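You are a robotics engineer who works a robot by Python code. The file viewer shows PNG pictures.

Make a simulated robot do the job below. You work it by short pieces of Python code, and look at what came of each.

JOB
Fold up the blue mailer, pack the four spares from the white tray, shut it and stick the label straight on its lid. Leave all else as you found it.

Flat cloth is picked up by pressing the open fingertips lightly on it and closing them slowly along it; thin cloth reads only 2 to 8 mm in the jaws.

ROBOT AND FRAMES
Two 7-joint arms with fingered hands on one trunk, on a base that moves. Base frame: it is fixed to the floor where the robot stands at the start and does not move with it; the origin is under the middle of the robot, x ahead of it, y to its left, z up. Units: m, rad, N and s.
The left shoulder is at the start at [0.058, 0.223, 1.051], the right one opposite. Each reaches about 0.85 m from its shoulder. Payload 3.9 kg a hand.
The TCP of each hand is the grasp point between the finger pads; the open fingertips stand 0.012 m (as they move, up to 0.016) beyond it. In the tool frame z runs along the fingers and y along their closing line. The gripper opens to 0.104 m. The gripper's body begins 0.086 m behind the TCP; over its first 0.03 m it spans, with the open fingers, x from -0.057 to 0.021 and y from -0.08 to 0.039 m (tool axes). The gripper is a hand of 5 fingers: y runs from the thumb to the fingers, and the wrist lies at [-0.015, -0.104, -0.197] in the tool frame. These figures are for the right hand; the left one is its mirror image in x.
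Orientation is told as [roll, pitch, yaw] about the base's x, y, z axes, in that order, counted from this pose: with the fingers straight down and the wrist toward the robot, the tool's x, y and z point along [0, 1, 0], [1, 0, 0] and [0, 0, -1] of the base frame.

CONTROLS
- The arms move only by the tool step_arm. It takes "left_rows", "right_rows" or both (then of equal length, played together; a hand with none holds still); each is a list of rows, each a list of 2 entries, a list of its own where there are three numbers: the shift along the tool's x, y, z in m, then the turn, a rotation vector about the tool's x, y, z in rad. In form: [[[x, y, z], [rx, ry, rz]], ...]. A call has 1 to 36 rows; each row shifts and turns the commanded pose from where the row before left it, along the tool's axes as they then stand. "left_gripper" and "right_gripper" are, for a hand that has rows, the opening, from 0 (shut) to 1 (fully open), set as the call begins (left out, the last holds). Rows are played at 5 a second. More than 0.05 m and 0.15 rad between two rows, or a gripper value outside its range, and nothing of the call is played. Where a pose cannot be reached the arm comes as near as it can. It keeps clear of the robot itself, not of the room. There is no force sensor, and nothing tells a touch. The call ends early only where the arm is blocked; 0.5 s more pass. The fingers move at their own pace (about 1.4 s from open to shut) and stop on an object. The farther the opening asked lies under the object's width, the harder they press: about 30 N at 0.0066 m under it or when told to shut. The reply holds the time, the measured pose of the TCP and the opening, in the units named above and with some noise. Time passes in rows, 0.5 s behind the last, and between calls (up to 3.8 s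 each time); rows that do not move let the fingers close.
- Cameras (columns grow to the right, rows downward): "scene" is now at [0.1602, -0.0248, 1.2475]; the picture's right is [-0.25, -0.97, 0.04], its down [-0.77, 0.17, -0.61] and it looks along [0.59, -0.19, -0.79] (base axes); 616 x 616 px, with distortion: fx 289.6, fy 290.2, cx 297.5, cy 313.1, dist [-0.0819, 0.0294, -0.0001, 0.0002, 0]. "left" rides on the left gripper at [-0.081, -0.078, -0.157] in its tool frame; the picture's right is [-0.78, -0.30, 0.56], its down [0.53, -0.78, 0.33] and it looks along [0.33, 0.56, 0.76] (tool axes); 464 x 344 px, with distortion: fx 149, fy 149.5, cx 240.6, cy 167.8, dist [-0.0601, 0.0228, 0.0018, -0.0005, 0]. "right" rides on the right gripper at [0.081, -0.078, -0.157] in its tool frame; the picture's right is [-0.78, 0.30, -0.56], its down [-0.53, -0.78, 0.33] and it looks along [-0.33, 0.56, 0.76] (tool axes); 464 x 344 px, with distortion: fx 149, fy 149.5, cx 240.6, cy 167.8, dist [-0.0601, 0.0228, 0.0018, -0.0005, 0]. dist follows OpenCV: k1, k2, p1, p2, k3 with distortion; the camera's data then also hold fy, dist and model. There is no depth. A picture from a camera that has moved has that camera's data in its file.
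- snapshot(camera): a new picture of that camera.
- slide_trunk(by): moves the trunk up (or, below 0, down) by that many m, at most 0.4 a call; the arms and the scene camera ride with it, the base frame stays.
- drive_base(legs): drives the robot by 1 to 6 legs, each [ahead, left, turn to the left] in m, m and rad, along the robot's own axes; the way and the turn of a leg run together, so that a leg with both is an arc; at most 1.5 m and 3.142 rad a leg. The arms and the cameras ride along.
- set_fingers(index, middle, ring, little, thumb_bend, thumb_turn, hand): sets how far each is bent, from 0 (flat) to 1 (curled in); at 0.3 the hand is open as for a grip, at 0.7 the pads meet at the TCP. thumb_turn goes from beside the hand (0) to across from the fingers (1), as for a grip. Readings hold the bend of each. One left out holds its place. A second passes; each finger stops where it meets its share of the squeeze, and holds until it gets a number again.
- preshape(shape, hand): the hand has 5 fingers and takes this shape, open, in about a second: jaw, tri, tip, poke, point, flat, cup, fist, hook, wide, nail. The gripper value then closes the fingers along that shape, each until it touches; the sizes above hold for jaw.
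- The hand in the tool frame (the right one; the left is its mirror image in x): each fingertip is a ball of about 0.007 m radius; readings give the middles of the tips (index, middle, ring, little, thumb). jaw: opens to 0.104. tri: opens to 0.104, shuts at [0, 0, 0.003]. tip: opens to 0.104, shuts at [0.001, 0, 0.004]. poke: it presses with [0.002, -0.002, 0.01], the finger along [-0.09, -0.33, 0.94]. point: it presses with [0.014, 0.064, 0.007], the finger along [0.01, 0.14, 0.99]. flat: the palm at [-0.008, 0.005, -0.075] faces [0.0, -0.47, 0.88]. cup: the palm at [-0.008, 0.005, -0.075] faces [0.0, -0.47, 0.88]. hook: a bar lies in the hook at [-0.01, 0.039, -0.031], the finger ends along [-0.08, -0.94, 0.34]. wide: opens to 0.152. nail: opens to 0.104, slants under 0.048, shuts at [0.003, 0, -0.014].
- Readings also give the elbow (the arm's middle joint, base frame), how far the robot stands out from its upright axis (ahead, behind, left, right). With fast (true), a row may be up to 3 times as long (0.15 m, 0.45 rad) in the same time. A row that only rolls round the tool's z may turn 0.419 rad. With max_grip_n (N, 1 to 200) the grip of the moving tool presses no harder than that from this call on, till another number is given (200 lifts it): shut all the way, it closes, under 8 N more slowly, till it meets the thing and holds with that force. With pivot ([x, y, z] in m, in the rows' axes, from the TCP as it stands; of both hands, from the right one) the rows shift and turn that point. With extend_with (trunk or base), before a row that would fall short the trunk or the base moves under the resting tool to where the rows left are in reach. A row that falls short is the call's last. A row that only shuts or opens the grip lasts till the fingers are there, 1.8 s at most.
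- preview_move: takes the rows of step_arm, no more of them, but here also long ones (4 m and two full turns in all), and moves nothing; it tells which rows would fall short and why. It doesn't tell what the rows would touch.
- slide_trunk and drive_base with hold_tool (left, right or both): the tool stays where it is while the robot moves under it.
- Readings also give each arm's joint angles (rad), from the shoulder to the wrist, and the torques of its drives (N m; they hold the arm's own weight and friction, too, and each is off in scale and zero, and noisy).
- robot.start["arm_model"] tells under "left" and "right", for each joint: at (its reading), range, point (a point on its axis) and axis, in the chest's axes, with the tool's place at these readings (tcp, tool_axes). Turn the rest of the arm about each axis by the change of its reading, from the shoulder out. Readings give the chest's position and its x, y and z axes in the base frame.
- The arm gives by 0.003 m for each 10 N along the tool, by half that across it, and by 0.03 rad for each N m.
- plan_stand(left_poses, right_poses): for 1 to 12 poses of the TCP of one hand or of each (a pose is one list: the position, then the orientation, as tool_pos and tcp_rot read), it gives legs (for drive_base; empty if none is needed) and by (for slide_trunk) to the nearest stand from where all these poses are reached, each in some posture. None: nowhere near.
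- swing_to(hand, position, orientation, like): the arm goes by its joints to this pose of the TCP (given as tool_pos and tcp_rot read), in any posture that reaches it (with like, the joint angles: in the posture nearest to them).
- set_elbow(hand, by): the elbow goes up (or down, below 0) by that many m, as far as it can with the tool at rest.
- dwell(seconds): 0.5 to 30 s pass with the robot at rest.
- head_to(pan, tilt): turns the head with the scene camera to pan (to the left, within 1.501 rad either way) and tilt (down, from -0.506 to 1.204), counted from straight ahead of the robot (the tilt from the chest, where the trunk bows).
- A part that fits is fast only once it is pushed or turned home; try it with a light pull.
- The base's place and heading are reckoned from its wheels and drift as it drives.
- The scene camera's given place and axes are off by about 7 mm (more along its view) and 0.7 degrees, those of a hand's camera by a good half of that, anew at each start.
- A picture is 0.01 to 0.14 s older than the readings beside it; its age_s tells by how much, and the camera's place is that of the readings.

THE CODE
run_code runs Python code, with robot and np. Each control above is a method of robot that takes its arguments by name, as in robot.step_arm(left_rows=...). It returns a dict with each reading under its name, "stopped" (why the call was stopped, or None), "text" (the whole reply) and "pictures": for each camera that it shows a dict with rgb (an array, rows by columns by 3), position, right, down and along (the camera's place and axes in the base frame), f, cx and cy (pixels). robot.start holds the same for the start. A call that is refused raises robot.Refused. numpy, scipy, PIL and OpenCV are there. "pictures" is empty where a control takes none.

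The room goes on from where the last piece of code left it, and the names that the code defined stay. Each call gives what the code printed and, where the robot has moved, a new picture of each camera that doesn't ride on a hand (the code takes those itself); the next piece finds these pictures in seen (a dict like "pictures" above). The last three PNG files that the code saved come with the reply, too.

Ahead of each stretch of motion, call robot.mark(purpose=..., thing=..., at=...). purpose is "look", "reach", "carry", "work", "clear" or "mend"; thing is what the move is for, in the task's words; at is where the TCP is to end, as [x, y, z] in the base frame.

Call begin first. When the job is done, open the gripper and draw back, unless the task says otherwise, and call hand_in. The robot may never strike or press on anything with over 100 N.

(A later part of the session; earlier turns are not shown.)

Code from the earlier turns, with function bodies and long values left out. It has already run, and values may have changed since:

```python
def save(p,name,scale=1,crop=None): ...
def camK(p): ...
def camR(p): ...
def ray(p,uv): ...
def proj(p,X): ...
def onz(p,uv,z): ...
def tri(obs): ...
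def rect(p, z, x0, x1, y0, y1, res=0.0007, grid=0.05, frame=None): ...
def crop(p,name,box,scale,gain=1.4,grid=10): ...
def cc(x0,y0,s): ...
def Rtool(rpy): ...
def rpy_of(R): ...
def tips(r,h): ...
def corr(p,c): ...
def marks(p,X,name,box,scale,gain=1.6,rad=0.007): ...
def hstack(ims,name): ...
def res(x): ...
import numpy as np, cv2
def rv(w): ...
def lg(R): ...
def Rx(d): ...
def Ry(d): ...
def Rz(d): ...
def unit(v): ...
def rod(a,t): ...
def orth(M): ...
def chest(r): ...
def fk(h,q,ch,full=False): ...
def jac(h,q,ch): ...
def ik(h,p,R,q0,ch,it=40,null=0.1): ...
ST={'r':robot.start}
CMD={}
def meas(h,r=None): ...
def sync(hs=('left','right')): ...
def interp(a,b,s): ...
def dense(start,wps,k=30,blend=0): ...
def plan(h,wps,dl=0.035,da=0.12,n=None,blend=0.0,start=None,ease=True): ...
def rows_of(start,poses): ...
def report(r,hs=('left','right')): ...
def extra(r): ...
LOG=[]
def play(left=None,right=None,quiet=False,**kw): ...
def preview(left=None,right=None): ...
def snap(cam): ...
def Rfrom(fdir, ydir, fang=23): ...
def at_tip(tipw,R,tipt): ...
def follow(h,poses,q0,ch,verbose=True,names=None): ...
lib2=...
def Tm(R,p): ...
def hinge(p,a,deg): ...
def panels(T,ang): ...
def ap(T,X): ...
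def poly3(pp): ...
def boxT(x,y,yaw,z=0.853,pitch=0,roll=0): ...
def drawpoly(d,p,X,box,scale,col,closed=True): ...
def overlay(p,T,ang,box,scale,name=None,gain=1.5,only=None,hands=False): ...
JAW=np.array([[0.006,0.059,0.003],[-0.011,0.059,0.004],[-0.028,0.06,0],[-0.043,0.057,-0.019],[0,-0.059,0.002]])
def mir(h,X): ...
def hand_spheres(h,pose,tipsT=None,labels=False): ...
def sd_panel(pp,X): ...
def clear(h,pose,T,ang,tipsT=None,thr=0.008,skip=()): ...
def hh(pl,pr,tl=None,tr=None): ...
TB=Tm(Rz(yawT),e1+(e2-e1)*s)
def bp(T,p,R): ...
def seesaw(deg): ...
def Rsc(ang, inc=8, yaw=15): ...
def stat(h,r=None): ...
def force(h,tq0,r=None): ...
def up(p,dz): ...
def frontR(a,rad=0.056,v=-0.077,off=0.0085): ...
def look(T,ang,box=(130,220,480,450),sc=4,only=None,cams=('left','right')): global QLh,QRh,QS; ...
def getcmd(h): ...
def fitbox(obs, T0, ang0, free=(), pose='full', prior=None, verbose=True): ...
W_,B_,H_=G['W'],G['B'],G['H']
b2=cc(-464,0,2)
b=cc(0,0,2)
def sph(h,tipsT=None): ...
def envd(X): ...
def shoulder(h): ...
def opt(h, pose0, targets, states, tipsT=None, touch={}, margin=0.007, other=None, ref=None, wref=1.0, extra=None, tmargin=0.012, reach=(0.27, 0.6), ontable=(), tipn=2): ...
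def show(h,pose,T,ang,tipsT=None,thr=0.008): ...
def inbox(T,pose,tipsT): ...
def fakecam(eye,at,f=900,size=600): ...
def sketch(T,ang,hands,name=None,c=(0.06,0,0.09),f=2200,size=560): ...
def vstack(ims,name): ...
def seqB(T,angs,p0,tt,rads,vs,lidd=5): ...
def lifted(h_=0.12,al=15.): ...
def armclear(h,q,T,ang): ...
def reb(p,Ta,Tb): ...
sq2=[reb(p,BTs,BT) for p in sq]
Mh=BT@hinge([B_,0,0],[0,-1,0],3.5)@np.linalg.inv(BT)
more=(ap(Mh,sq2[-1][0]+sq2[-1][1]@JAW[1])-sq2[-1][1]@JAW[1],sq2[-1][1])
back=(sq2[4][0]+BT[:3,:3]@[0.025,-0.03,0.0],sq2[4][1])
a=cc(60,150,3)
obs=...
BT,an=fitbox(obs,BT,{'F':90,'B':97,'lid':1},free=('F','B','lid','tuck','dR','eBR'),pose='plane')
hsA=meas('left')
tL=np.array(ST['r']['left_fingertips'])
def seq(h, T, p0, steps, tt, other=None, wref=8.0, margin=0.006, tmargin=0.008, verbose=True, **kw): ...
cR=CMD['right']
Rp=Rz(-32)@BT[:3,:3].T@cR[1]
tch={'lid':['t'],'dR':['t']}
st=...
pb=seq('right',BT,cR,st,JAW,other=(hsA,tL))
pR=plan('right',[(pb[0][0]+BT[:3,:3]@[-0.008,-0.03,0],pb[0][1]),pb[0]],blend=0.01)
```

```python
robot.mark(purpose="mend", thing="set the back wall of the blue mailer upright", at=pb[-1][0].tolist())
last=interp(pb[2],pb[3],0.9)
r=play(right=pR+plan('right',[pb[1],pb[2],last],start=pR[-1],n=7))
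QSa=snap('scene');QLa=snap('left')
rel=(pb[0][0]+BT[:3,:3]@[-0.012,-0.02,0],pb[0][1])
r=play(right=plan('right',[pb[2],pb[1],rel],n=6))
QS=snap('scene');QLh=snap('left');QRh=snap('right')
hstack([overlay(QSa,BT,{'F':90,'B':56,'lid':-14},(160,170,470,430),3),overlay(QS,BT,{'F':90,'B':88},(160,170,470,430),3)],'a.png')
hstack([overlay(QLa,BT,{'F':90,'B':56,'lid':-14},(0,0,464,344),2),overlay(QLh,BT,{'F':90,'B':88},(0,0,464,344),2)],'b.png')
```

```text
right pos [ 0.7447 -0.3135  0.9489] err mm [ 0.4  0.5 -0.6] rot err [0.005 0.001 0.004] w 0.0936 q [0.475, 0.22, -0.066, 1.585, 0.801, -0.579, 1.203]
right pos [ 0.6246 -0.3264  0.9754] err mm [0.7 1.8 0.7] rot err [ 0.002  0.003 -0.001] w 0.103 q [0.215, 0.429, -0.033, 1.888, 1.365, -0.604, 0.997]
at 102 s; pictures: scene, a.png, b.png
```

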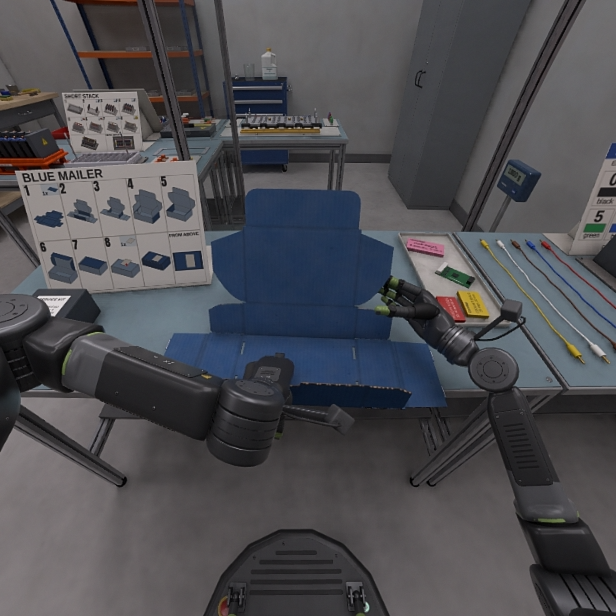

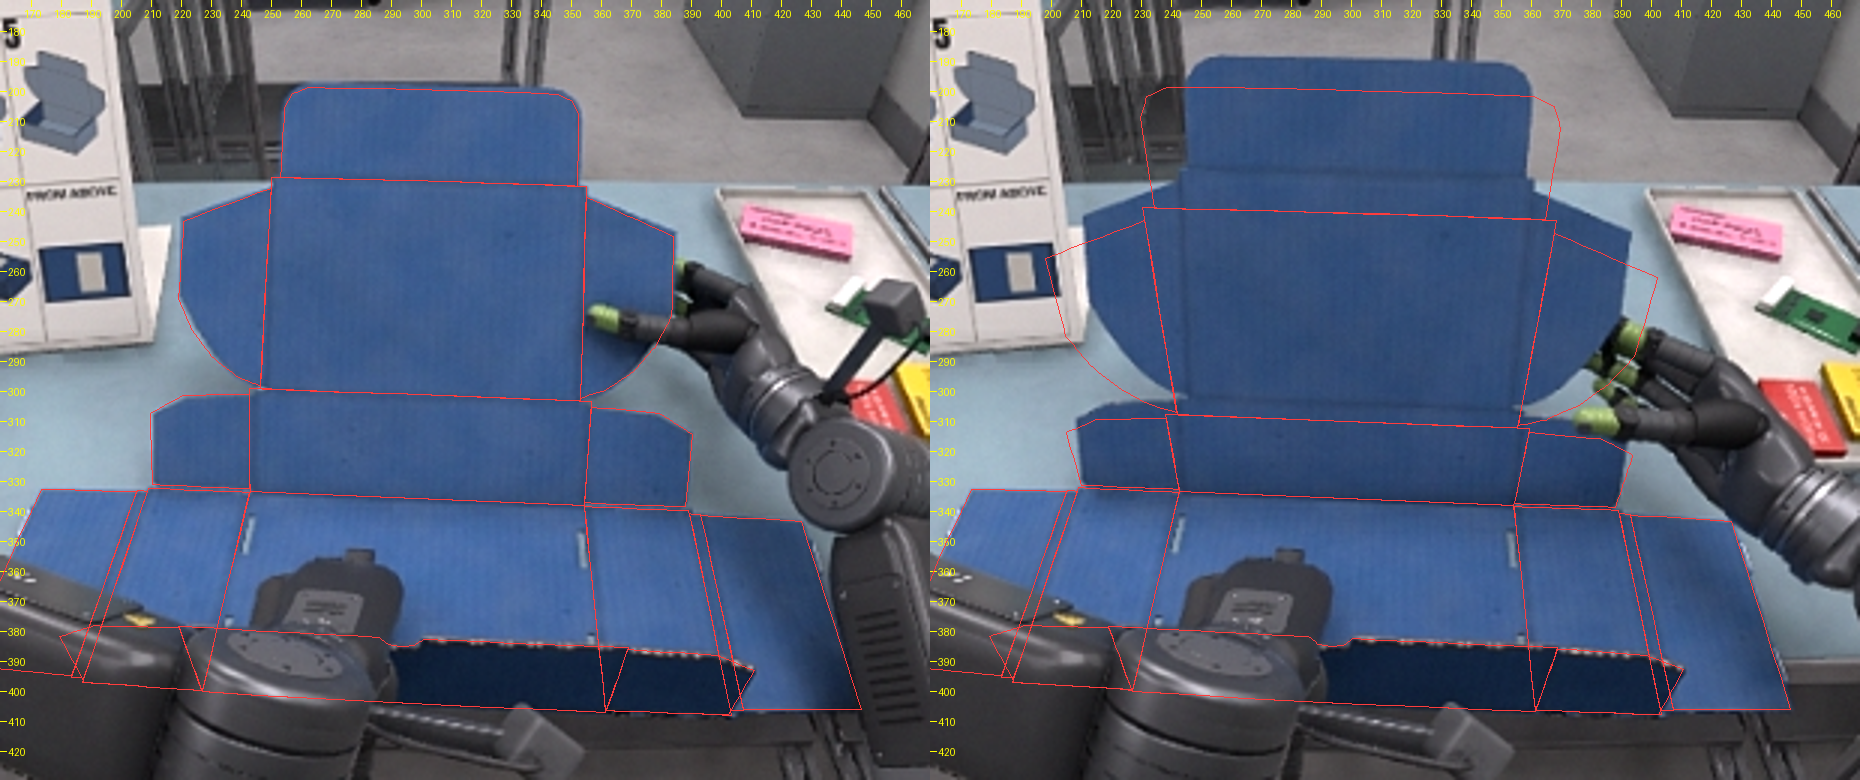

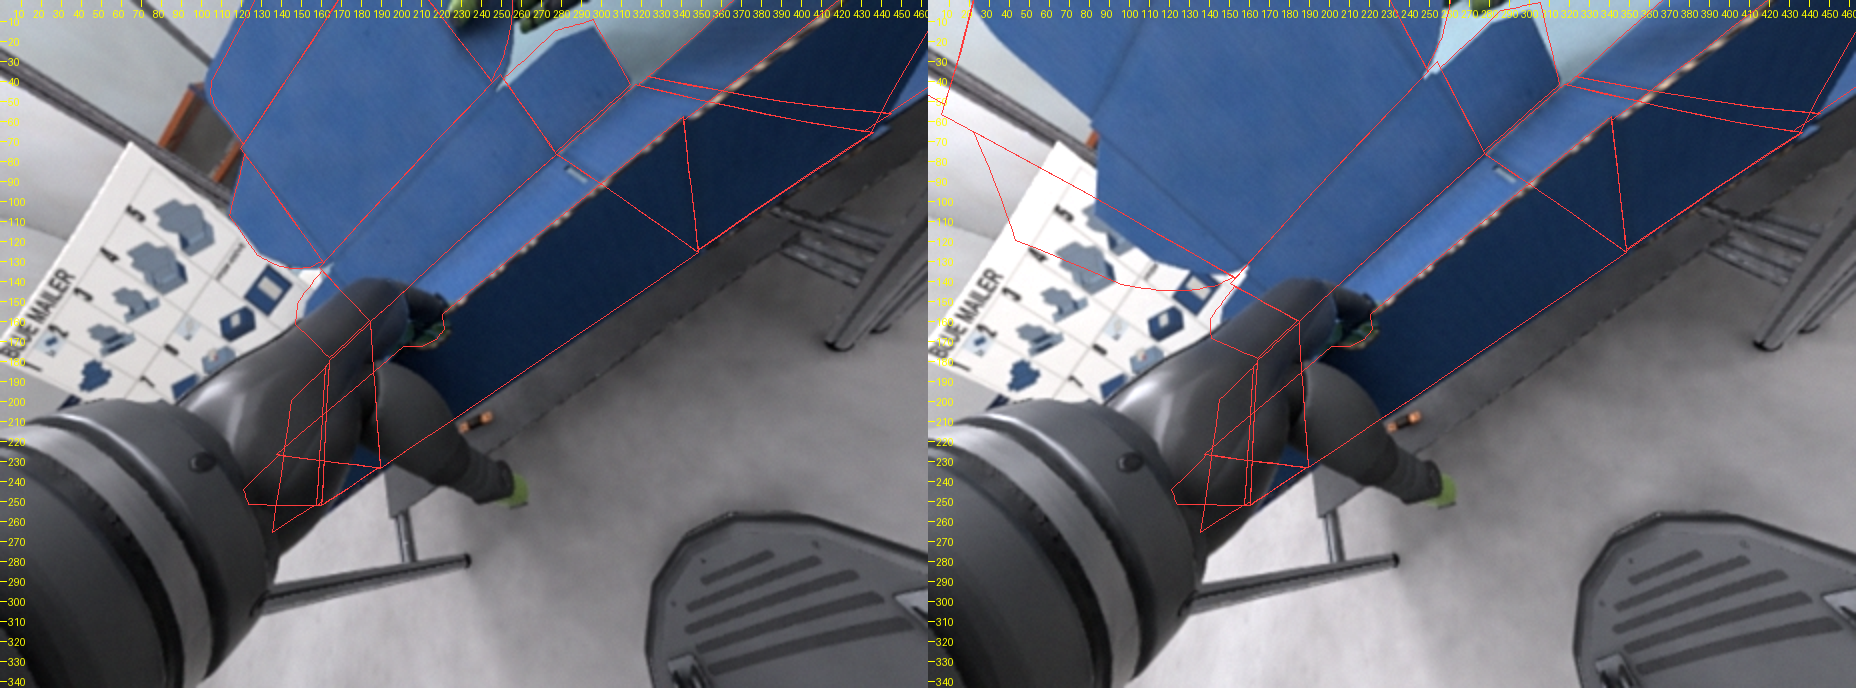

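```python
a1=cc(160,170,3);a2=cc(160-310,170,3)
obs=[(QSa,'dR',(0.356,-0.1765),a1(676,231)),(QSa,'dL',(0.356,0.1765),a1(180,215)),(QSa,'eBR',(B_+0.055,-0.1945),a1(692,434)),(QSa,'eBL',(B_+0.055,0.1945),a1(151,413)),(QSa,'tuck',(0.39,-0.107),a1(581,185)),(QSa,'tuck',(0.39,0.107),a1(279,176)),(QSa,'tuck',((0.458,-0.09),(0.458,0.09)),a1(430,84)),
(QLa,'B',(0.236,-0.118),b(497,91)),(QLa,'dL',(0.356,0.1765),b(229,215)),(QLa,'tuck',(0.39,0.107),b(242,147))]
_,anA=fitbox(obs,BT,{'F':90,'B':56,'lid':-14},free=('B','lid','tuck'),pose='none')
obs=[(QS,'dR',(0.356,-0.1765),a2(1631,232)),(QS,'dL',(0.356,0.1765),a2(1082,215)),(QS,'eBL',(B_+0.055,0.1945),a2(1076,415)),(QS,'tuck',(0.39,-0.107),a2(1528,179)),(QS,'tuck',(0.39,0.107),a2(1185,168)),(QS,'tuck',((0.458,-0.09),(0.458,0.09)),a2(1360,58)),(QS,'B',(0.236,-0.118),a2(1513,409)),(QS,'B',(0.236,0.118),a2(1188,398)),
(QLh,'B',(0.236,-0.118),b2(1425,77)),(QLh,'dL',(0.356,0.1765),b2(1094,213)),(QLh,'tuck',(0.39,0.107),b2(1092,122))]
_,an=fitbox(obs,BT,{'F':90,'B':72,'lid':-3},free=('B','lid','tuck'),pose='none')
for c,r_ in LOG[-8:]: print(r_['time'],r_['right_joint torques'])
```

```text
pos [ 0.4408 -0.1855  0.8533] rpy [0.  0.  4.5] {'B': np.float64(46.2), 'lid': np.float64(1.3), 'tuck': np.float64(38.8)} res [-1.   1.3  1.4  1.6 -1.  -0.3  1.2 -0.2 -1.1 -0.5  0.4 -0.4 -0.   0.8 -2.6  0.4 -0.1 -0.5 -2.4]
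pos [ 0.4408 -0.1855  0.8533] rpy [0.  0.  4.5] {'B': np.float64(58.7), 'lid': np.float64(10.6), 'tuck': np.float64(-12.6)} res [-1.6  0.6  1.3  0.8  1.  -0.2 -1.3 -1.1  0.8 -0.6 -0.   1.5 -2.3 -1.7 -2.9  0.1 -0.7  2.5  0.4 -2.1 -2.2]
74.5 [17.29, 3.37, 3.32, 5.64, 1.15, 0.26, -0.12]
80.0 [16.93, 3.64, 3.5, 5.77, 1.12, 0.33, -0.09]
81.8 [18.35, 3.52, 3.78, 6.8, 1.47, 0.45, -0.06]
83.8 [16.34, 2.01, 2.2, 6.56, 1.68, -0.51, -0.13]
88.9 [13.66, 4.11, 2.15, 4.52, 0.57, -0.56, -0.04]
93.7 [16.12, 4.44, 3.01, 5.64, 1.12, 0.21, -0.04]
100.5 [14.0, 2.73, 2.01, 6.48, 0.09, 1.03, -0.09]
102.3 [10.22, 4.41, 3.01, 5.63, 0.48, 0.67, -0.14]
at 102 s; pictures: none, as the robot has not moved
```

```python
_,an=fitbox(obs,BT,{'F':90,'B':68,'lid':-1},free=('B','lid'),pose='none')
hstack([overlay(QRh,BT,an,(0,0,464,344),3)],'a.png')
overlay(QS,BT,an,(160,170,470,430),4,'b.png')
```

```text
pos [ 0.4408 -0.1855  0.8533] rpy [0.  0.  4.5] {'B': np.float64(57.8), 'lid': np.float64(12.0)} res [-1.6  0.7  1.4  0.9  1.1 -0.3 -1.3 -0.9  0.8 -0.5 -0.6  1.4 -2.4 -1.6 -3.   0.1 -0.4  2.7  0.5 -2.  -2.1]
at 102 s; pictures: a.png, b.png
```

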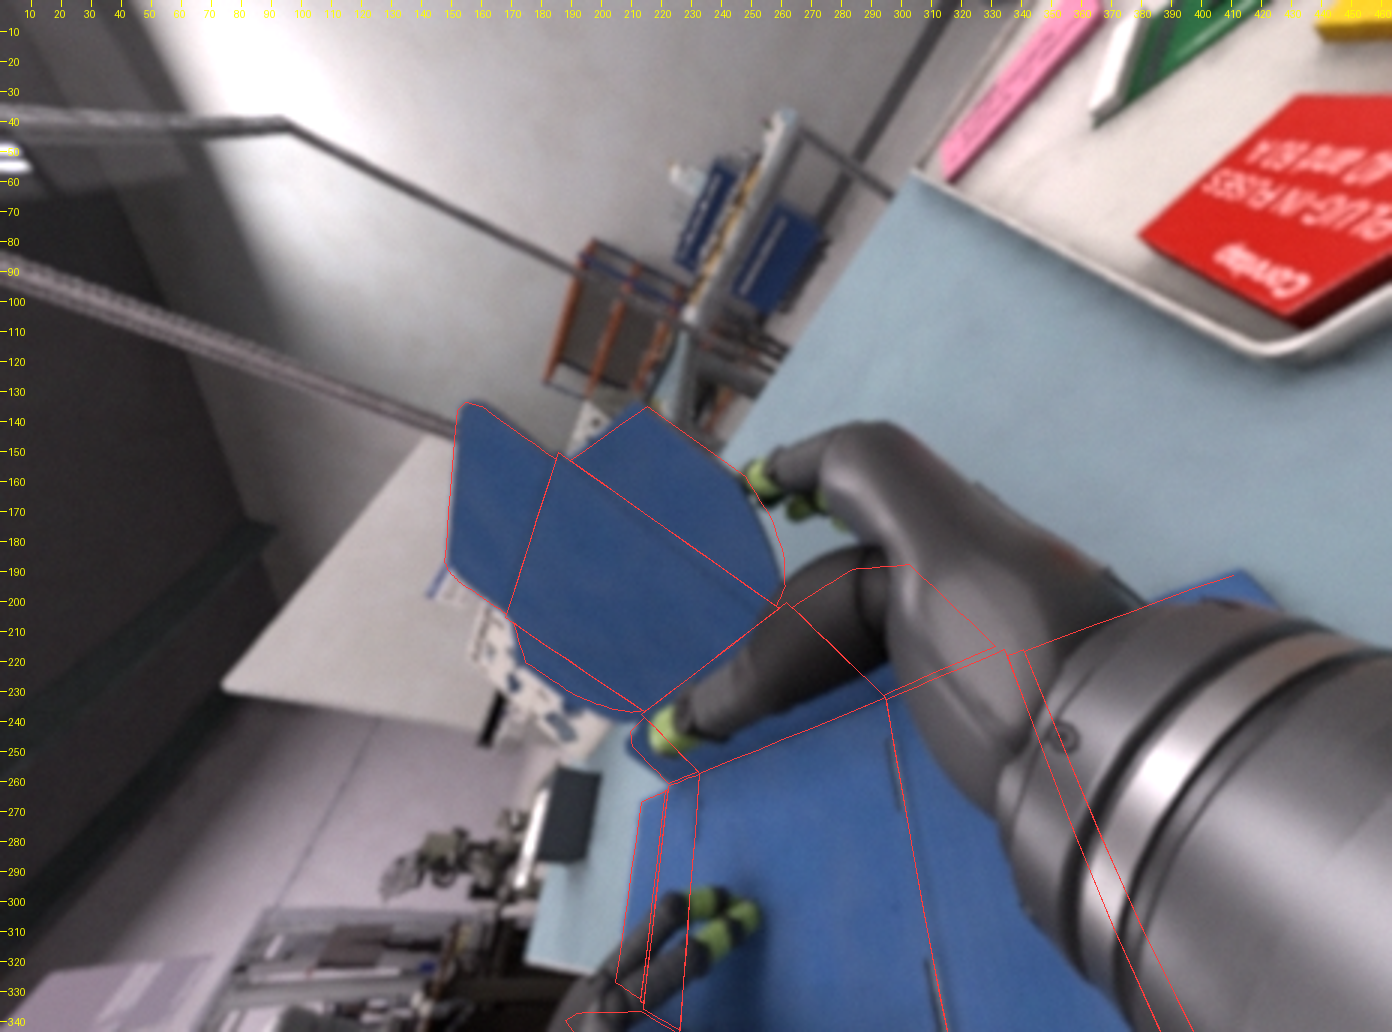

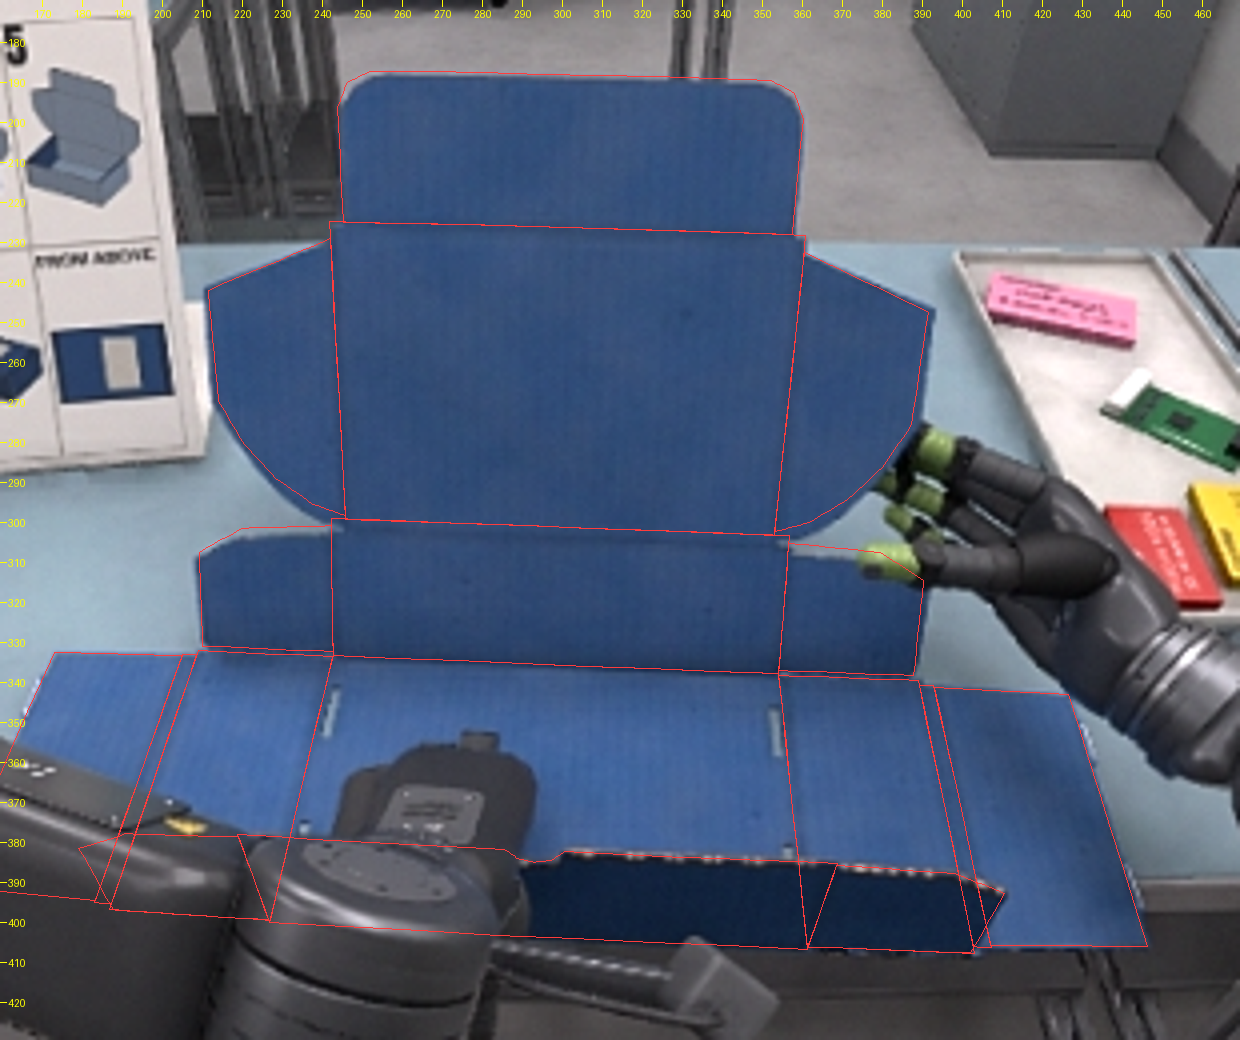

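```python
src=lib2[lib2.index('def panels'):lib2.index('def ap(')].replace('hinge(','hg(')
exec("HD=[0.0015]\ndef hg(p,a,deg): return hinge([p[0],p[1],-HD[0]],a,deg)\n"+src)
for hd in (0,0.0015,0.003):
    HD[0]=hd;_,an=fitbox(obs,BT,{'F':90,'B':68,'lid':-1},free=('B','lid'),pose='none')
HD[0]=0.0015
QS=snap('scene');QLh=snap('left');QRh=snap('right')
an={'F':90,'B':68,'lid':0}
overlay(QS,BT,an,(160,170,470,430),4,'a.png')
hstack([overlay(QLh,BT,an,(0,0,330,170),3),overlay(QRh,BT,an,(130,110,330,290),3)],'b.png')
```

```text
pos [ 0.4408 -0.1855  0.8533] rpy [0.  0.  4.5] {'B': np.float64(57.8), 'lid': np.float64(12.0)} res [-1.6  0.7  1.4  0.9  1.1 -0.3 -1.3 -0.9  0.8 -0.5 -0.6  1.4 -2.4 -1.6 -3.   0.1 -0.4  2.7  0.5 -2.  -2.1]
pos [ 0.4408 -0.1855  0.8533] rpy [0.  0.  4.5] {'B': np.float64(61.4), 'lid': np.float64(6.1)} res [-1.5  1.1  1.3  1.3  0.5  0.7 -1.4 -0.6  0.8 -0.2 -0.3  1.7 -1.2 -2.2 -1.8  0.6 -1.   2.7  0.8 -1.2 -1.6]
pos [ 0.4408 -0.1855  0.8533] rpy [0.  0.  4.5] {'B': np.float64(62.7), 'lid': np.float64(4.2)} res [-1.5  1.9  1.1  2.   0.2  1.6 -1.4  0.1  0.8  0.5  0.4  1.8 -0.3 -2.4 -0.9  1.2 -0.8  2.9  1.4 -0.8 -1. ]
at 104 s; pictures: a.png, b.png
```

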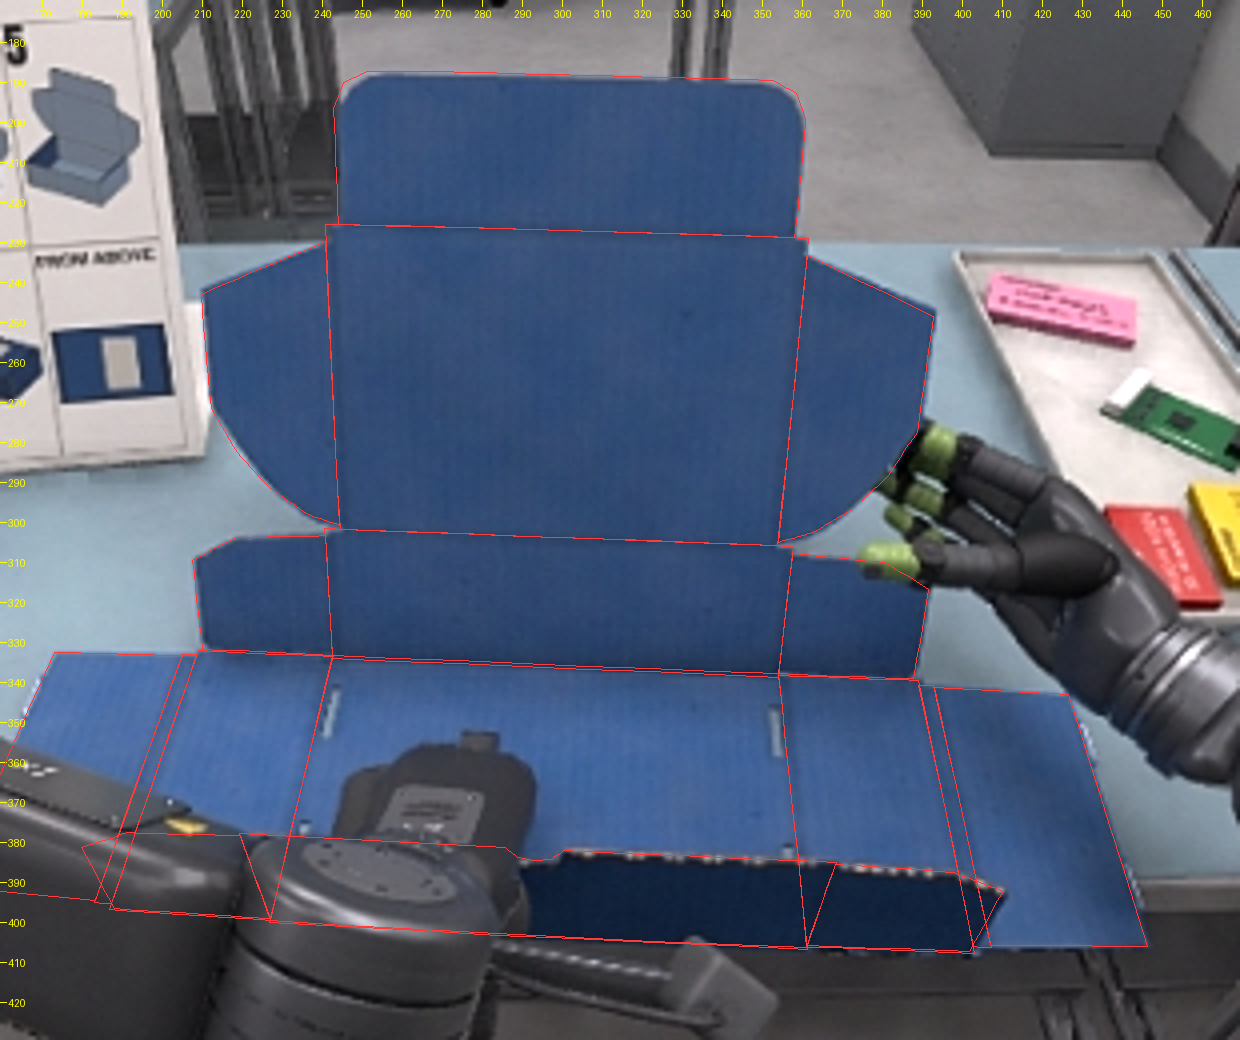

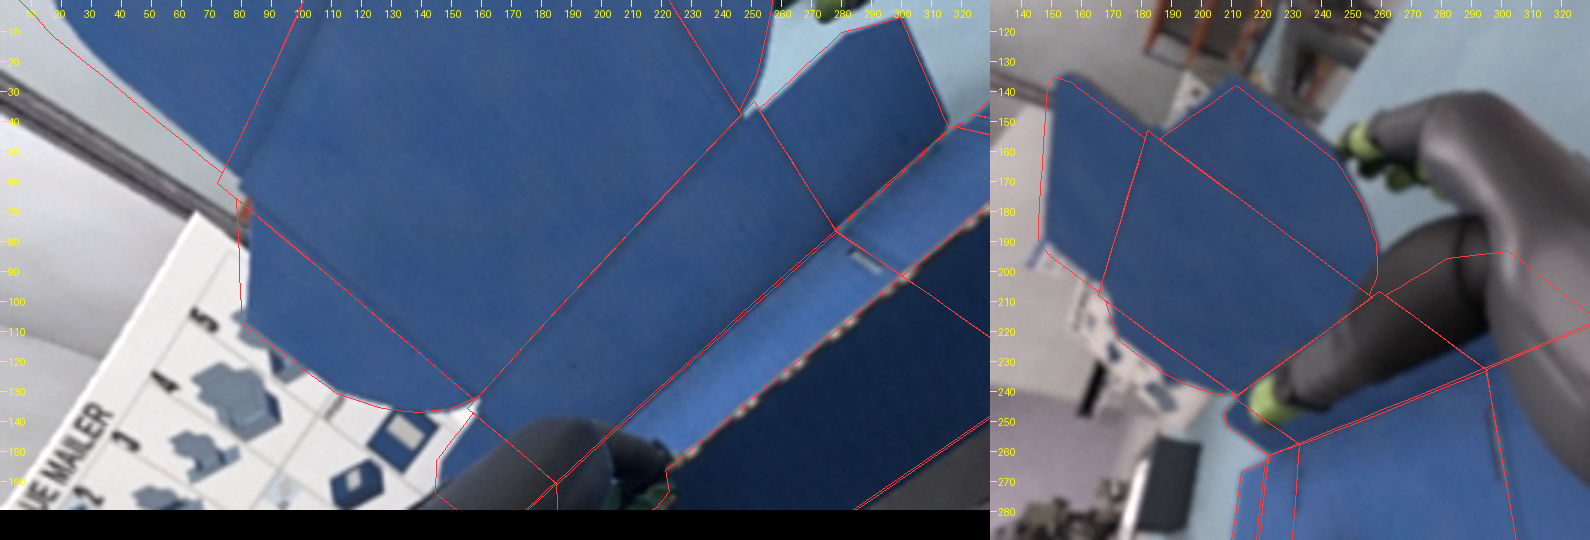

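```python
an={'F':90,'B':67,'lid':0}
cR=CMD['right']
tchF={'B':['f0','f1','f2','f3'],'lid':['f0','f1','f2'],'dR':['f0','f1']}
Rq=BT[:3,:3].T@sq2[3][1]
st=[({'F':90,'B':67},'B',(0.262,-0.112,-0.016),1,tchF,Rz(-12)@Rq),({'F':90,'B':88},'B',(0.262,-0.105,-0.0085),1,tchF)]
pf=seq('right',BT,cR,st,JAW,other=(hsA,tL))
mid=(interp(cR,pf[0],0.6)[0]+BT[:3,:3]@[0.012,-0.03,0],interp(cR,pf[0],0.75)[1])
pR=plan('right',[mid,pf[0]],blend=0.015)
for p in pR: print(show('right',p,BT,an,thr=0.01),end='|')
```

```text
{'B': 67} 0.0 [ 0.262 -0.112 -0.016] rpy [101.  15.  24.] lid:f0 6 dR:f0 6
{'B': 88} 5.1 [ 0.262 -0.104 -0.009] rpy [94. -3. 32.] B:f2 6 lid:f0 -0 dR:f1 1
dR:f0 6|dR:f0 9||||dR:f0 9|lid:f0 6 eBR:p3 9 dR:f0 6|
at 104 s; pictures: none, as the robot has not moved
```

```python
off=(pf[1][0]+BT[:3,:3]@[0.035,-0.03,0],pf[1][1])
r=play(right=pR+plan('right',[pf[1]],start=pR[-1],n=4)+[pf[1]]+plan('right',[off],start=pf[1],n=3))
QS=snap('scene');QLh=snap('left');QRh=snap('right')
an={'F':90,'B':86,'lid':0}
overlay(QS,BT,an,(160,170,470,430),4,'a.png')
hstack([overlay(QLh,BT,an,(0,0,330,170),3),overlay(QRh,BT,an,(100,80,330,290),3)],'b.png')
```

```text
right pos [ 0.6115 -0.3435  0.962 ] err mm [-0.5 -1.   0.4] rot err [0.005 0.001 0.002] w 0.1038 q [0.709, 0.412, -0.089, 1.049, 2.04, -1.553, 0.131]
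at 110 s; pictures: scene, a.png, b.png
```

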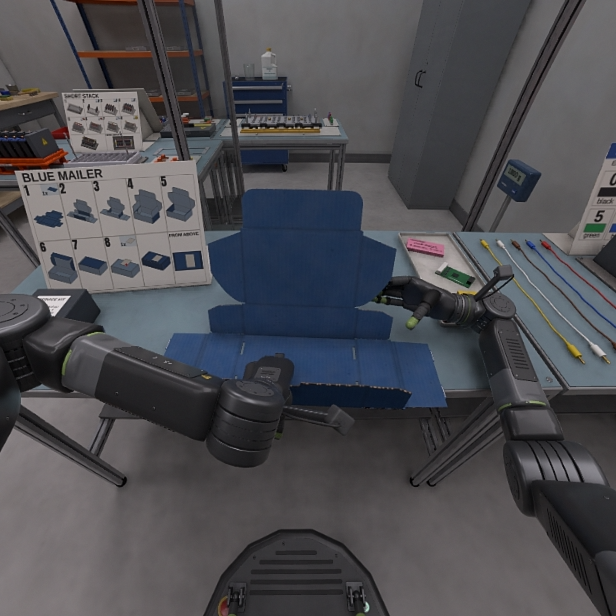

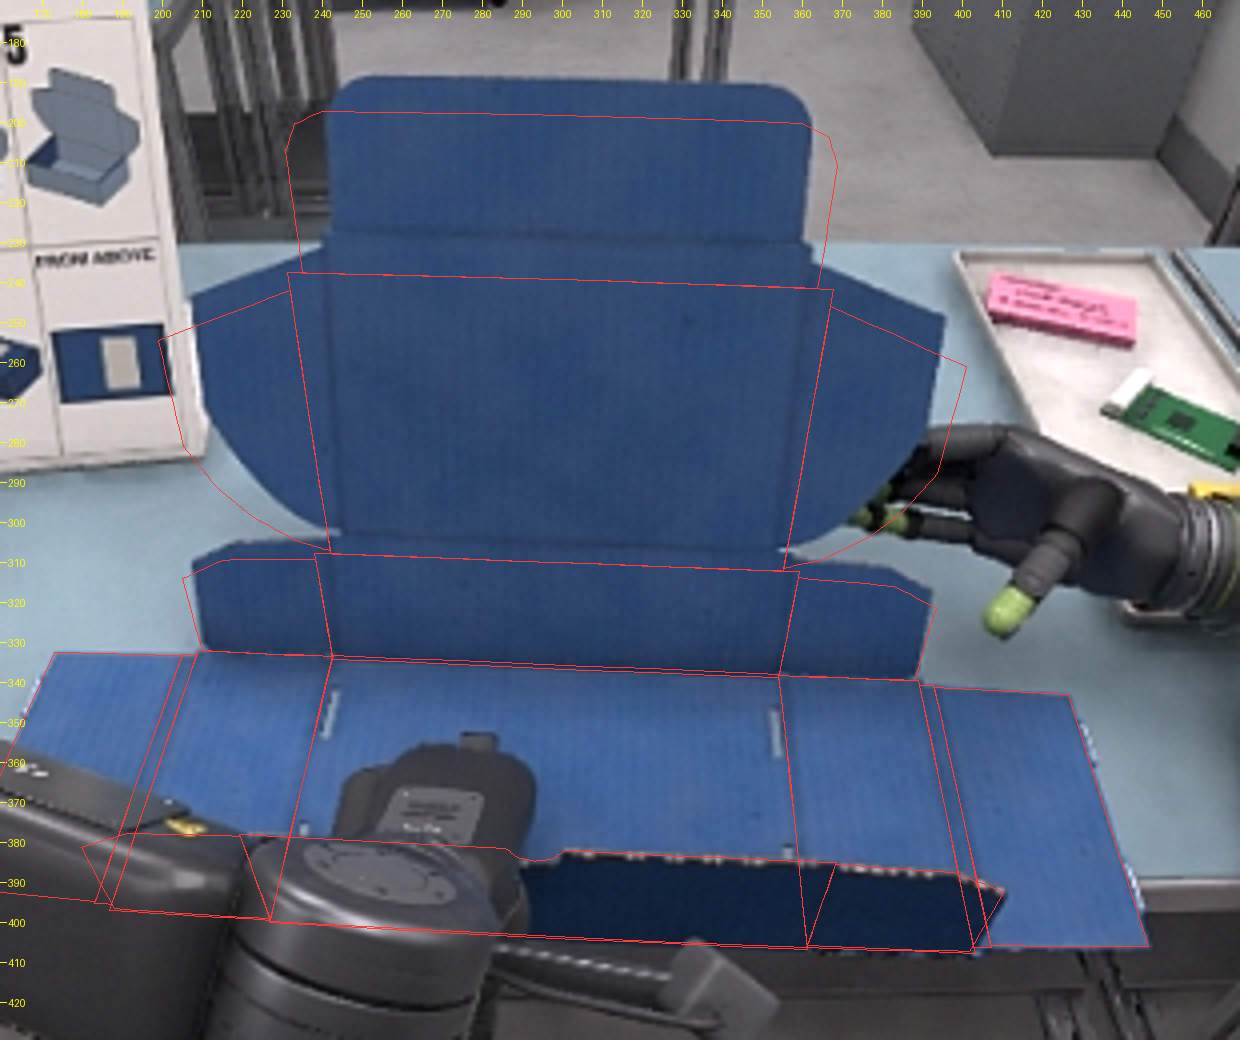

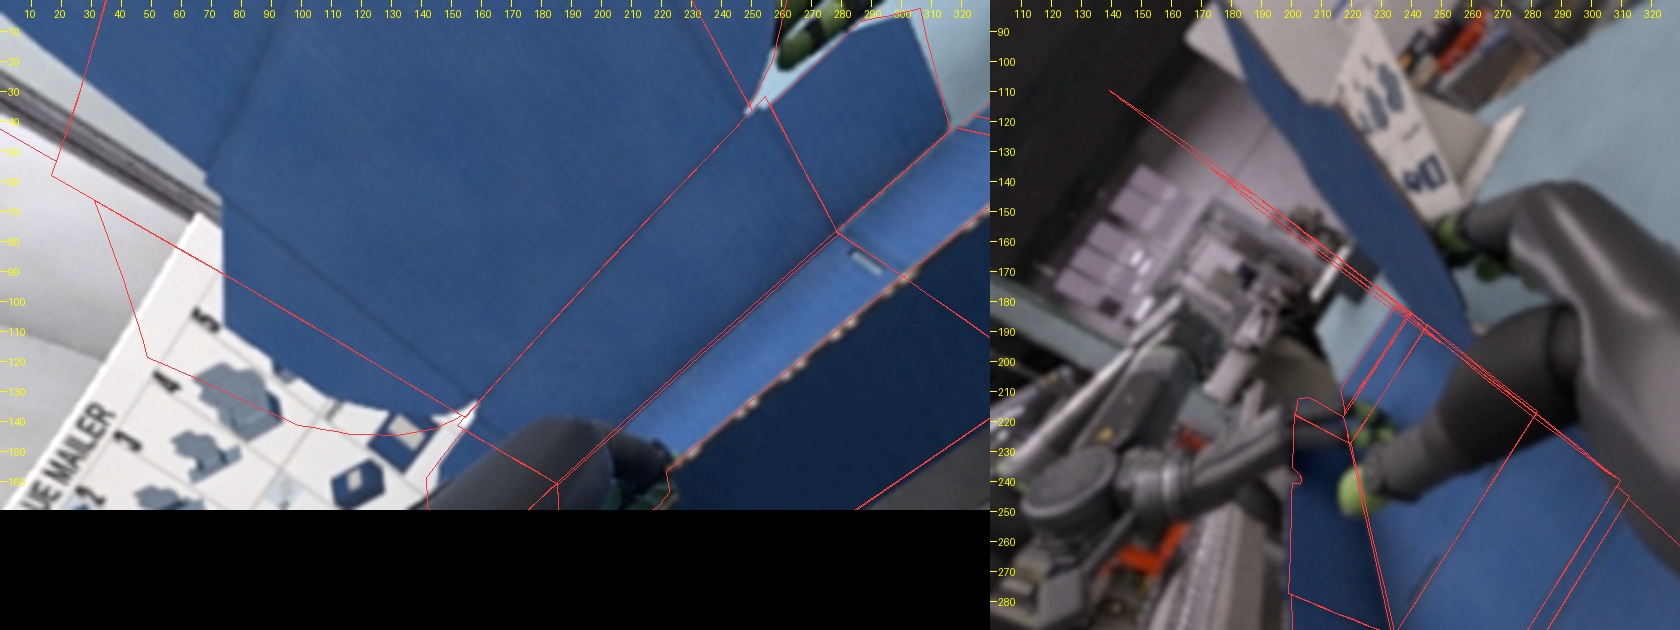

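```python
pk=interp(sq2[6],sq2[7],0.45)
off=(sq2[4][0]+BT[:3,:3]@[0.03,-0.035,0.0],sq2[4][1])
pR=plan('right',[sq2[4],sq2[5],sq2[6],pk],n=9)+[pk]*3+plan('right',[sq2[6],sq2[5],off],start=pk,n=7)
r=play(right=pR)
QS=snap('scene');QLh=snap('left');QRh=snap('right')
an={'F':90,'B':86,'lid':0}
overlay(QS,BT,an,(160,170,470,430),4,'a.png')
hstack([overlay(QLh,BT,an,(0,0,330,170),3),overlay(QRh,BT,an,(100,80,330,290),3)],'b.png')
```

```text
right pos [ 0.6184 -0.3419  0.9652] err mm [ 0.2 -0.4  1. ] rot err [0.    0.002 0.002] w 0.1014 q [0.824, 0.431, -0.188, 0.935, 2.019, -1.642, 0.25]
at 116 s; pictures: scene, a.png, b.png
```

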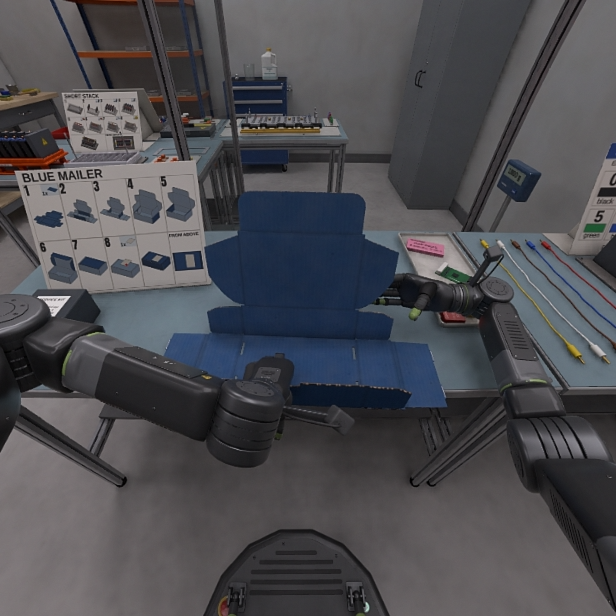

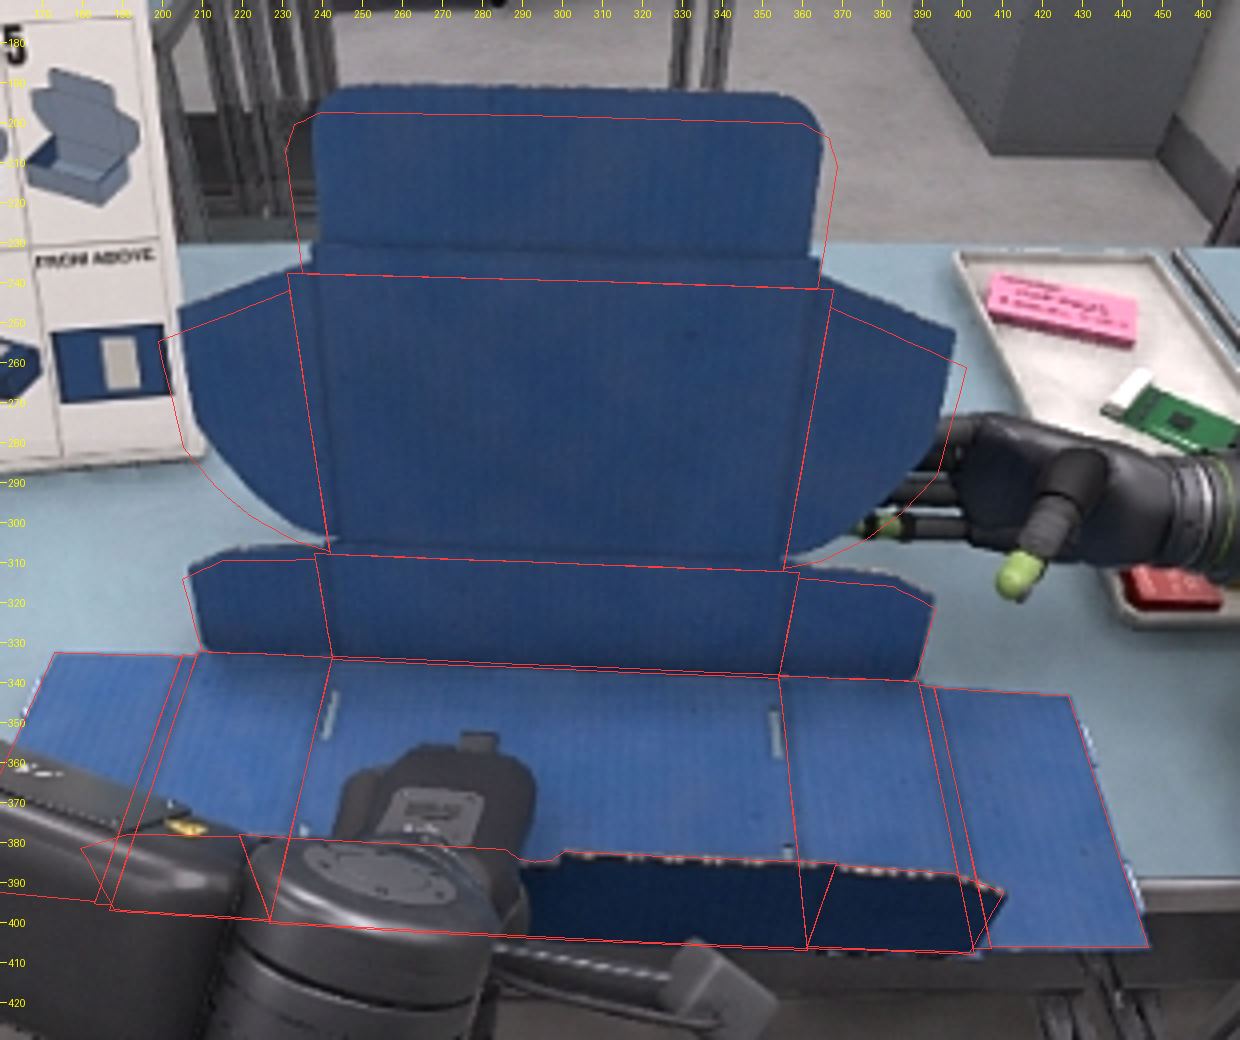

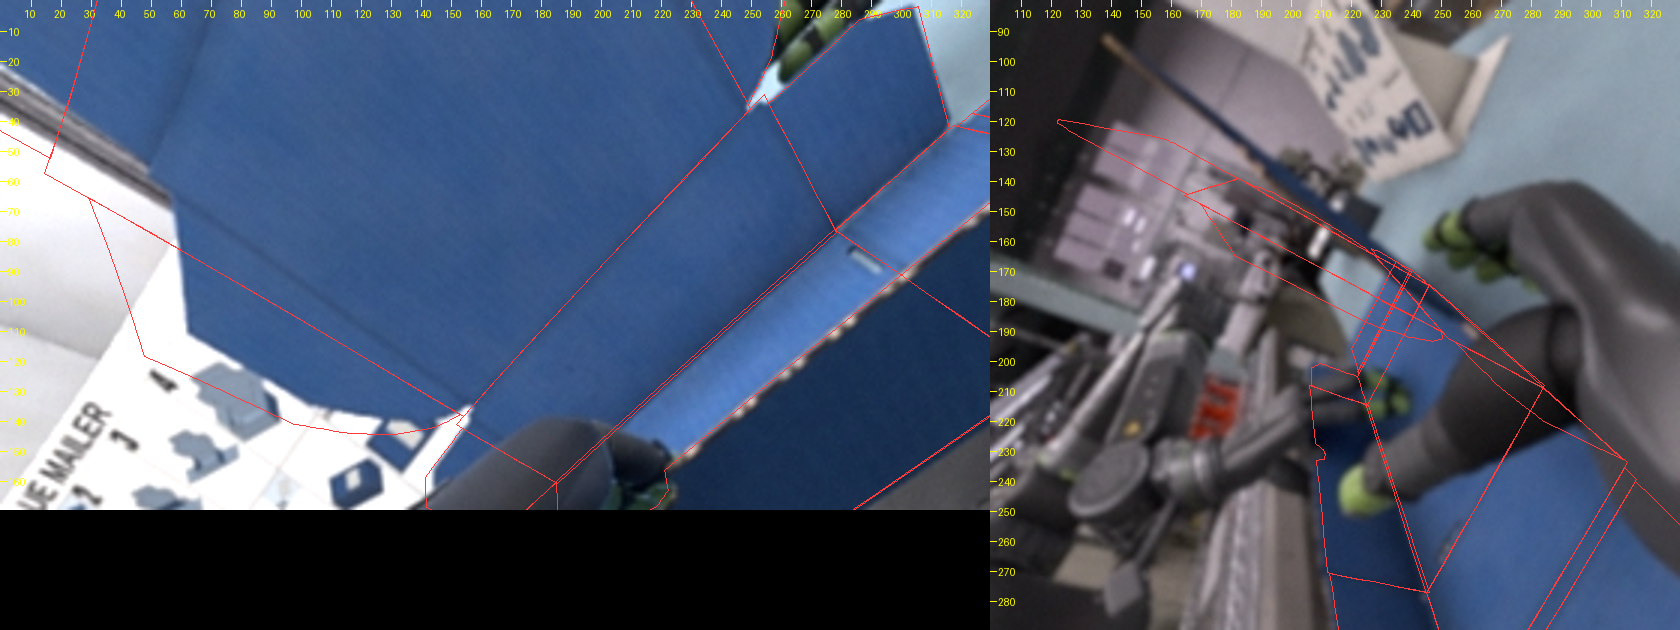

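```python
pk=interp(sq2[6],sq2[7],0.87)
pR=plan('right',[sq2[4],sq2[5],sq2[6],pk],n=9)+[pk]*3+plan('right',[sq2[6],sq2[5],off],start=pk,n=7)
r=play(right=pR)
QS=snap('scene');QLh=snap('left');QRh=snap('right')
an={'F':90,'B':86,'lid':0}
overlay(QS,BT,an,(160,170,470,430),4,'a.png')
hstack([overlay(QLh,BT,an,(0,0,330,170),3),overlay(QRh,BT,an,(100,80,330,290),3)],'b.png')
```

```text
right pos [ 0.62   -0.3422  0.9639] err mm [ 1.8 -0.7 -0.3] rot err [0.001 0.004 0.004] w 0.1016 q [0.833, 0.433, -0.197, 0.923, 2.025, -1.644, 0.244]
at 123 s; pictures: scene, a.png, b.png
```

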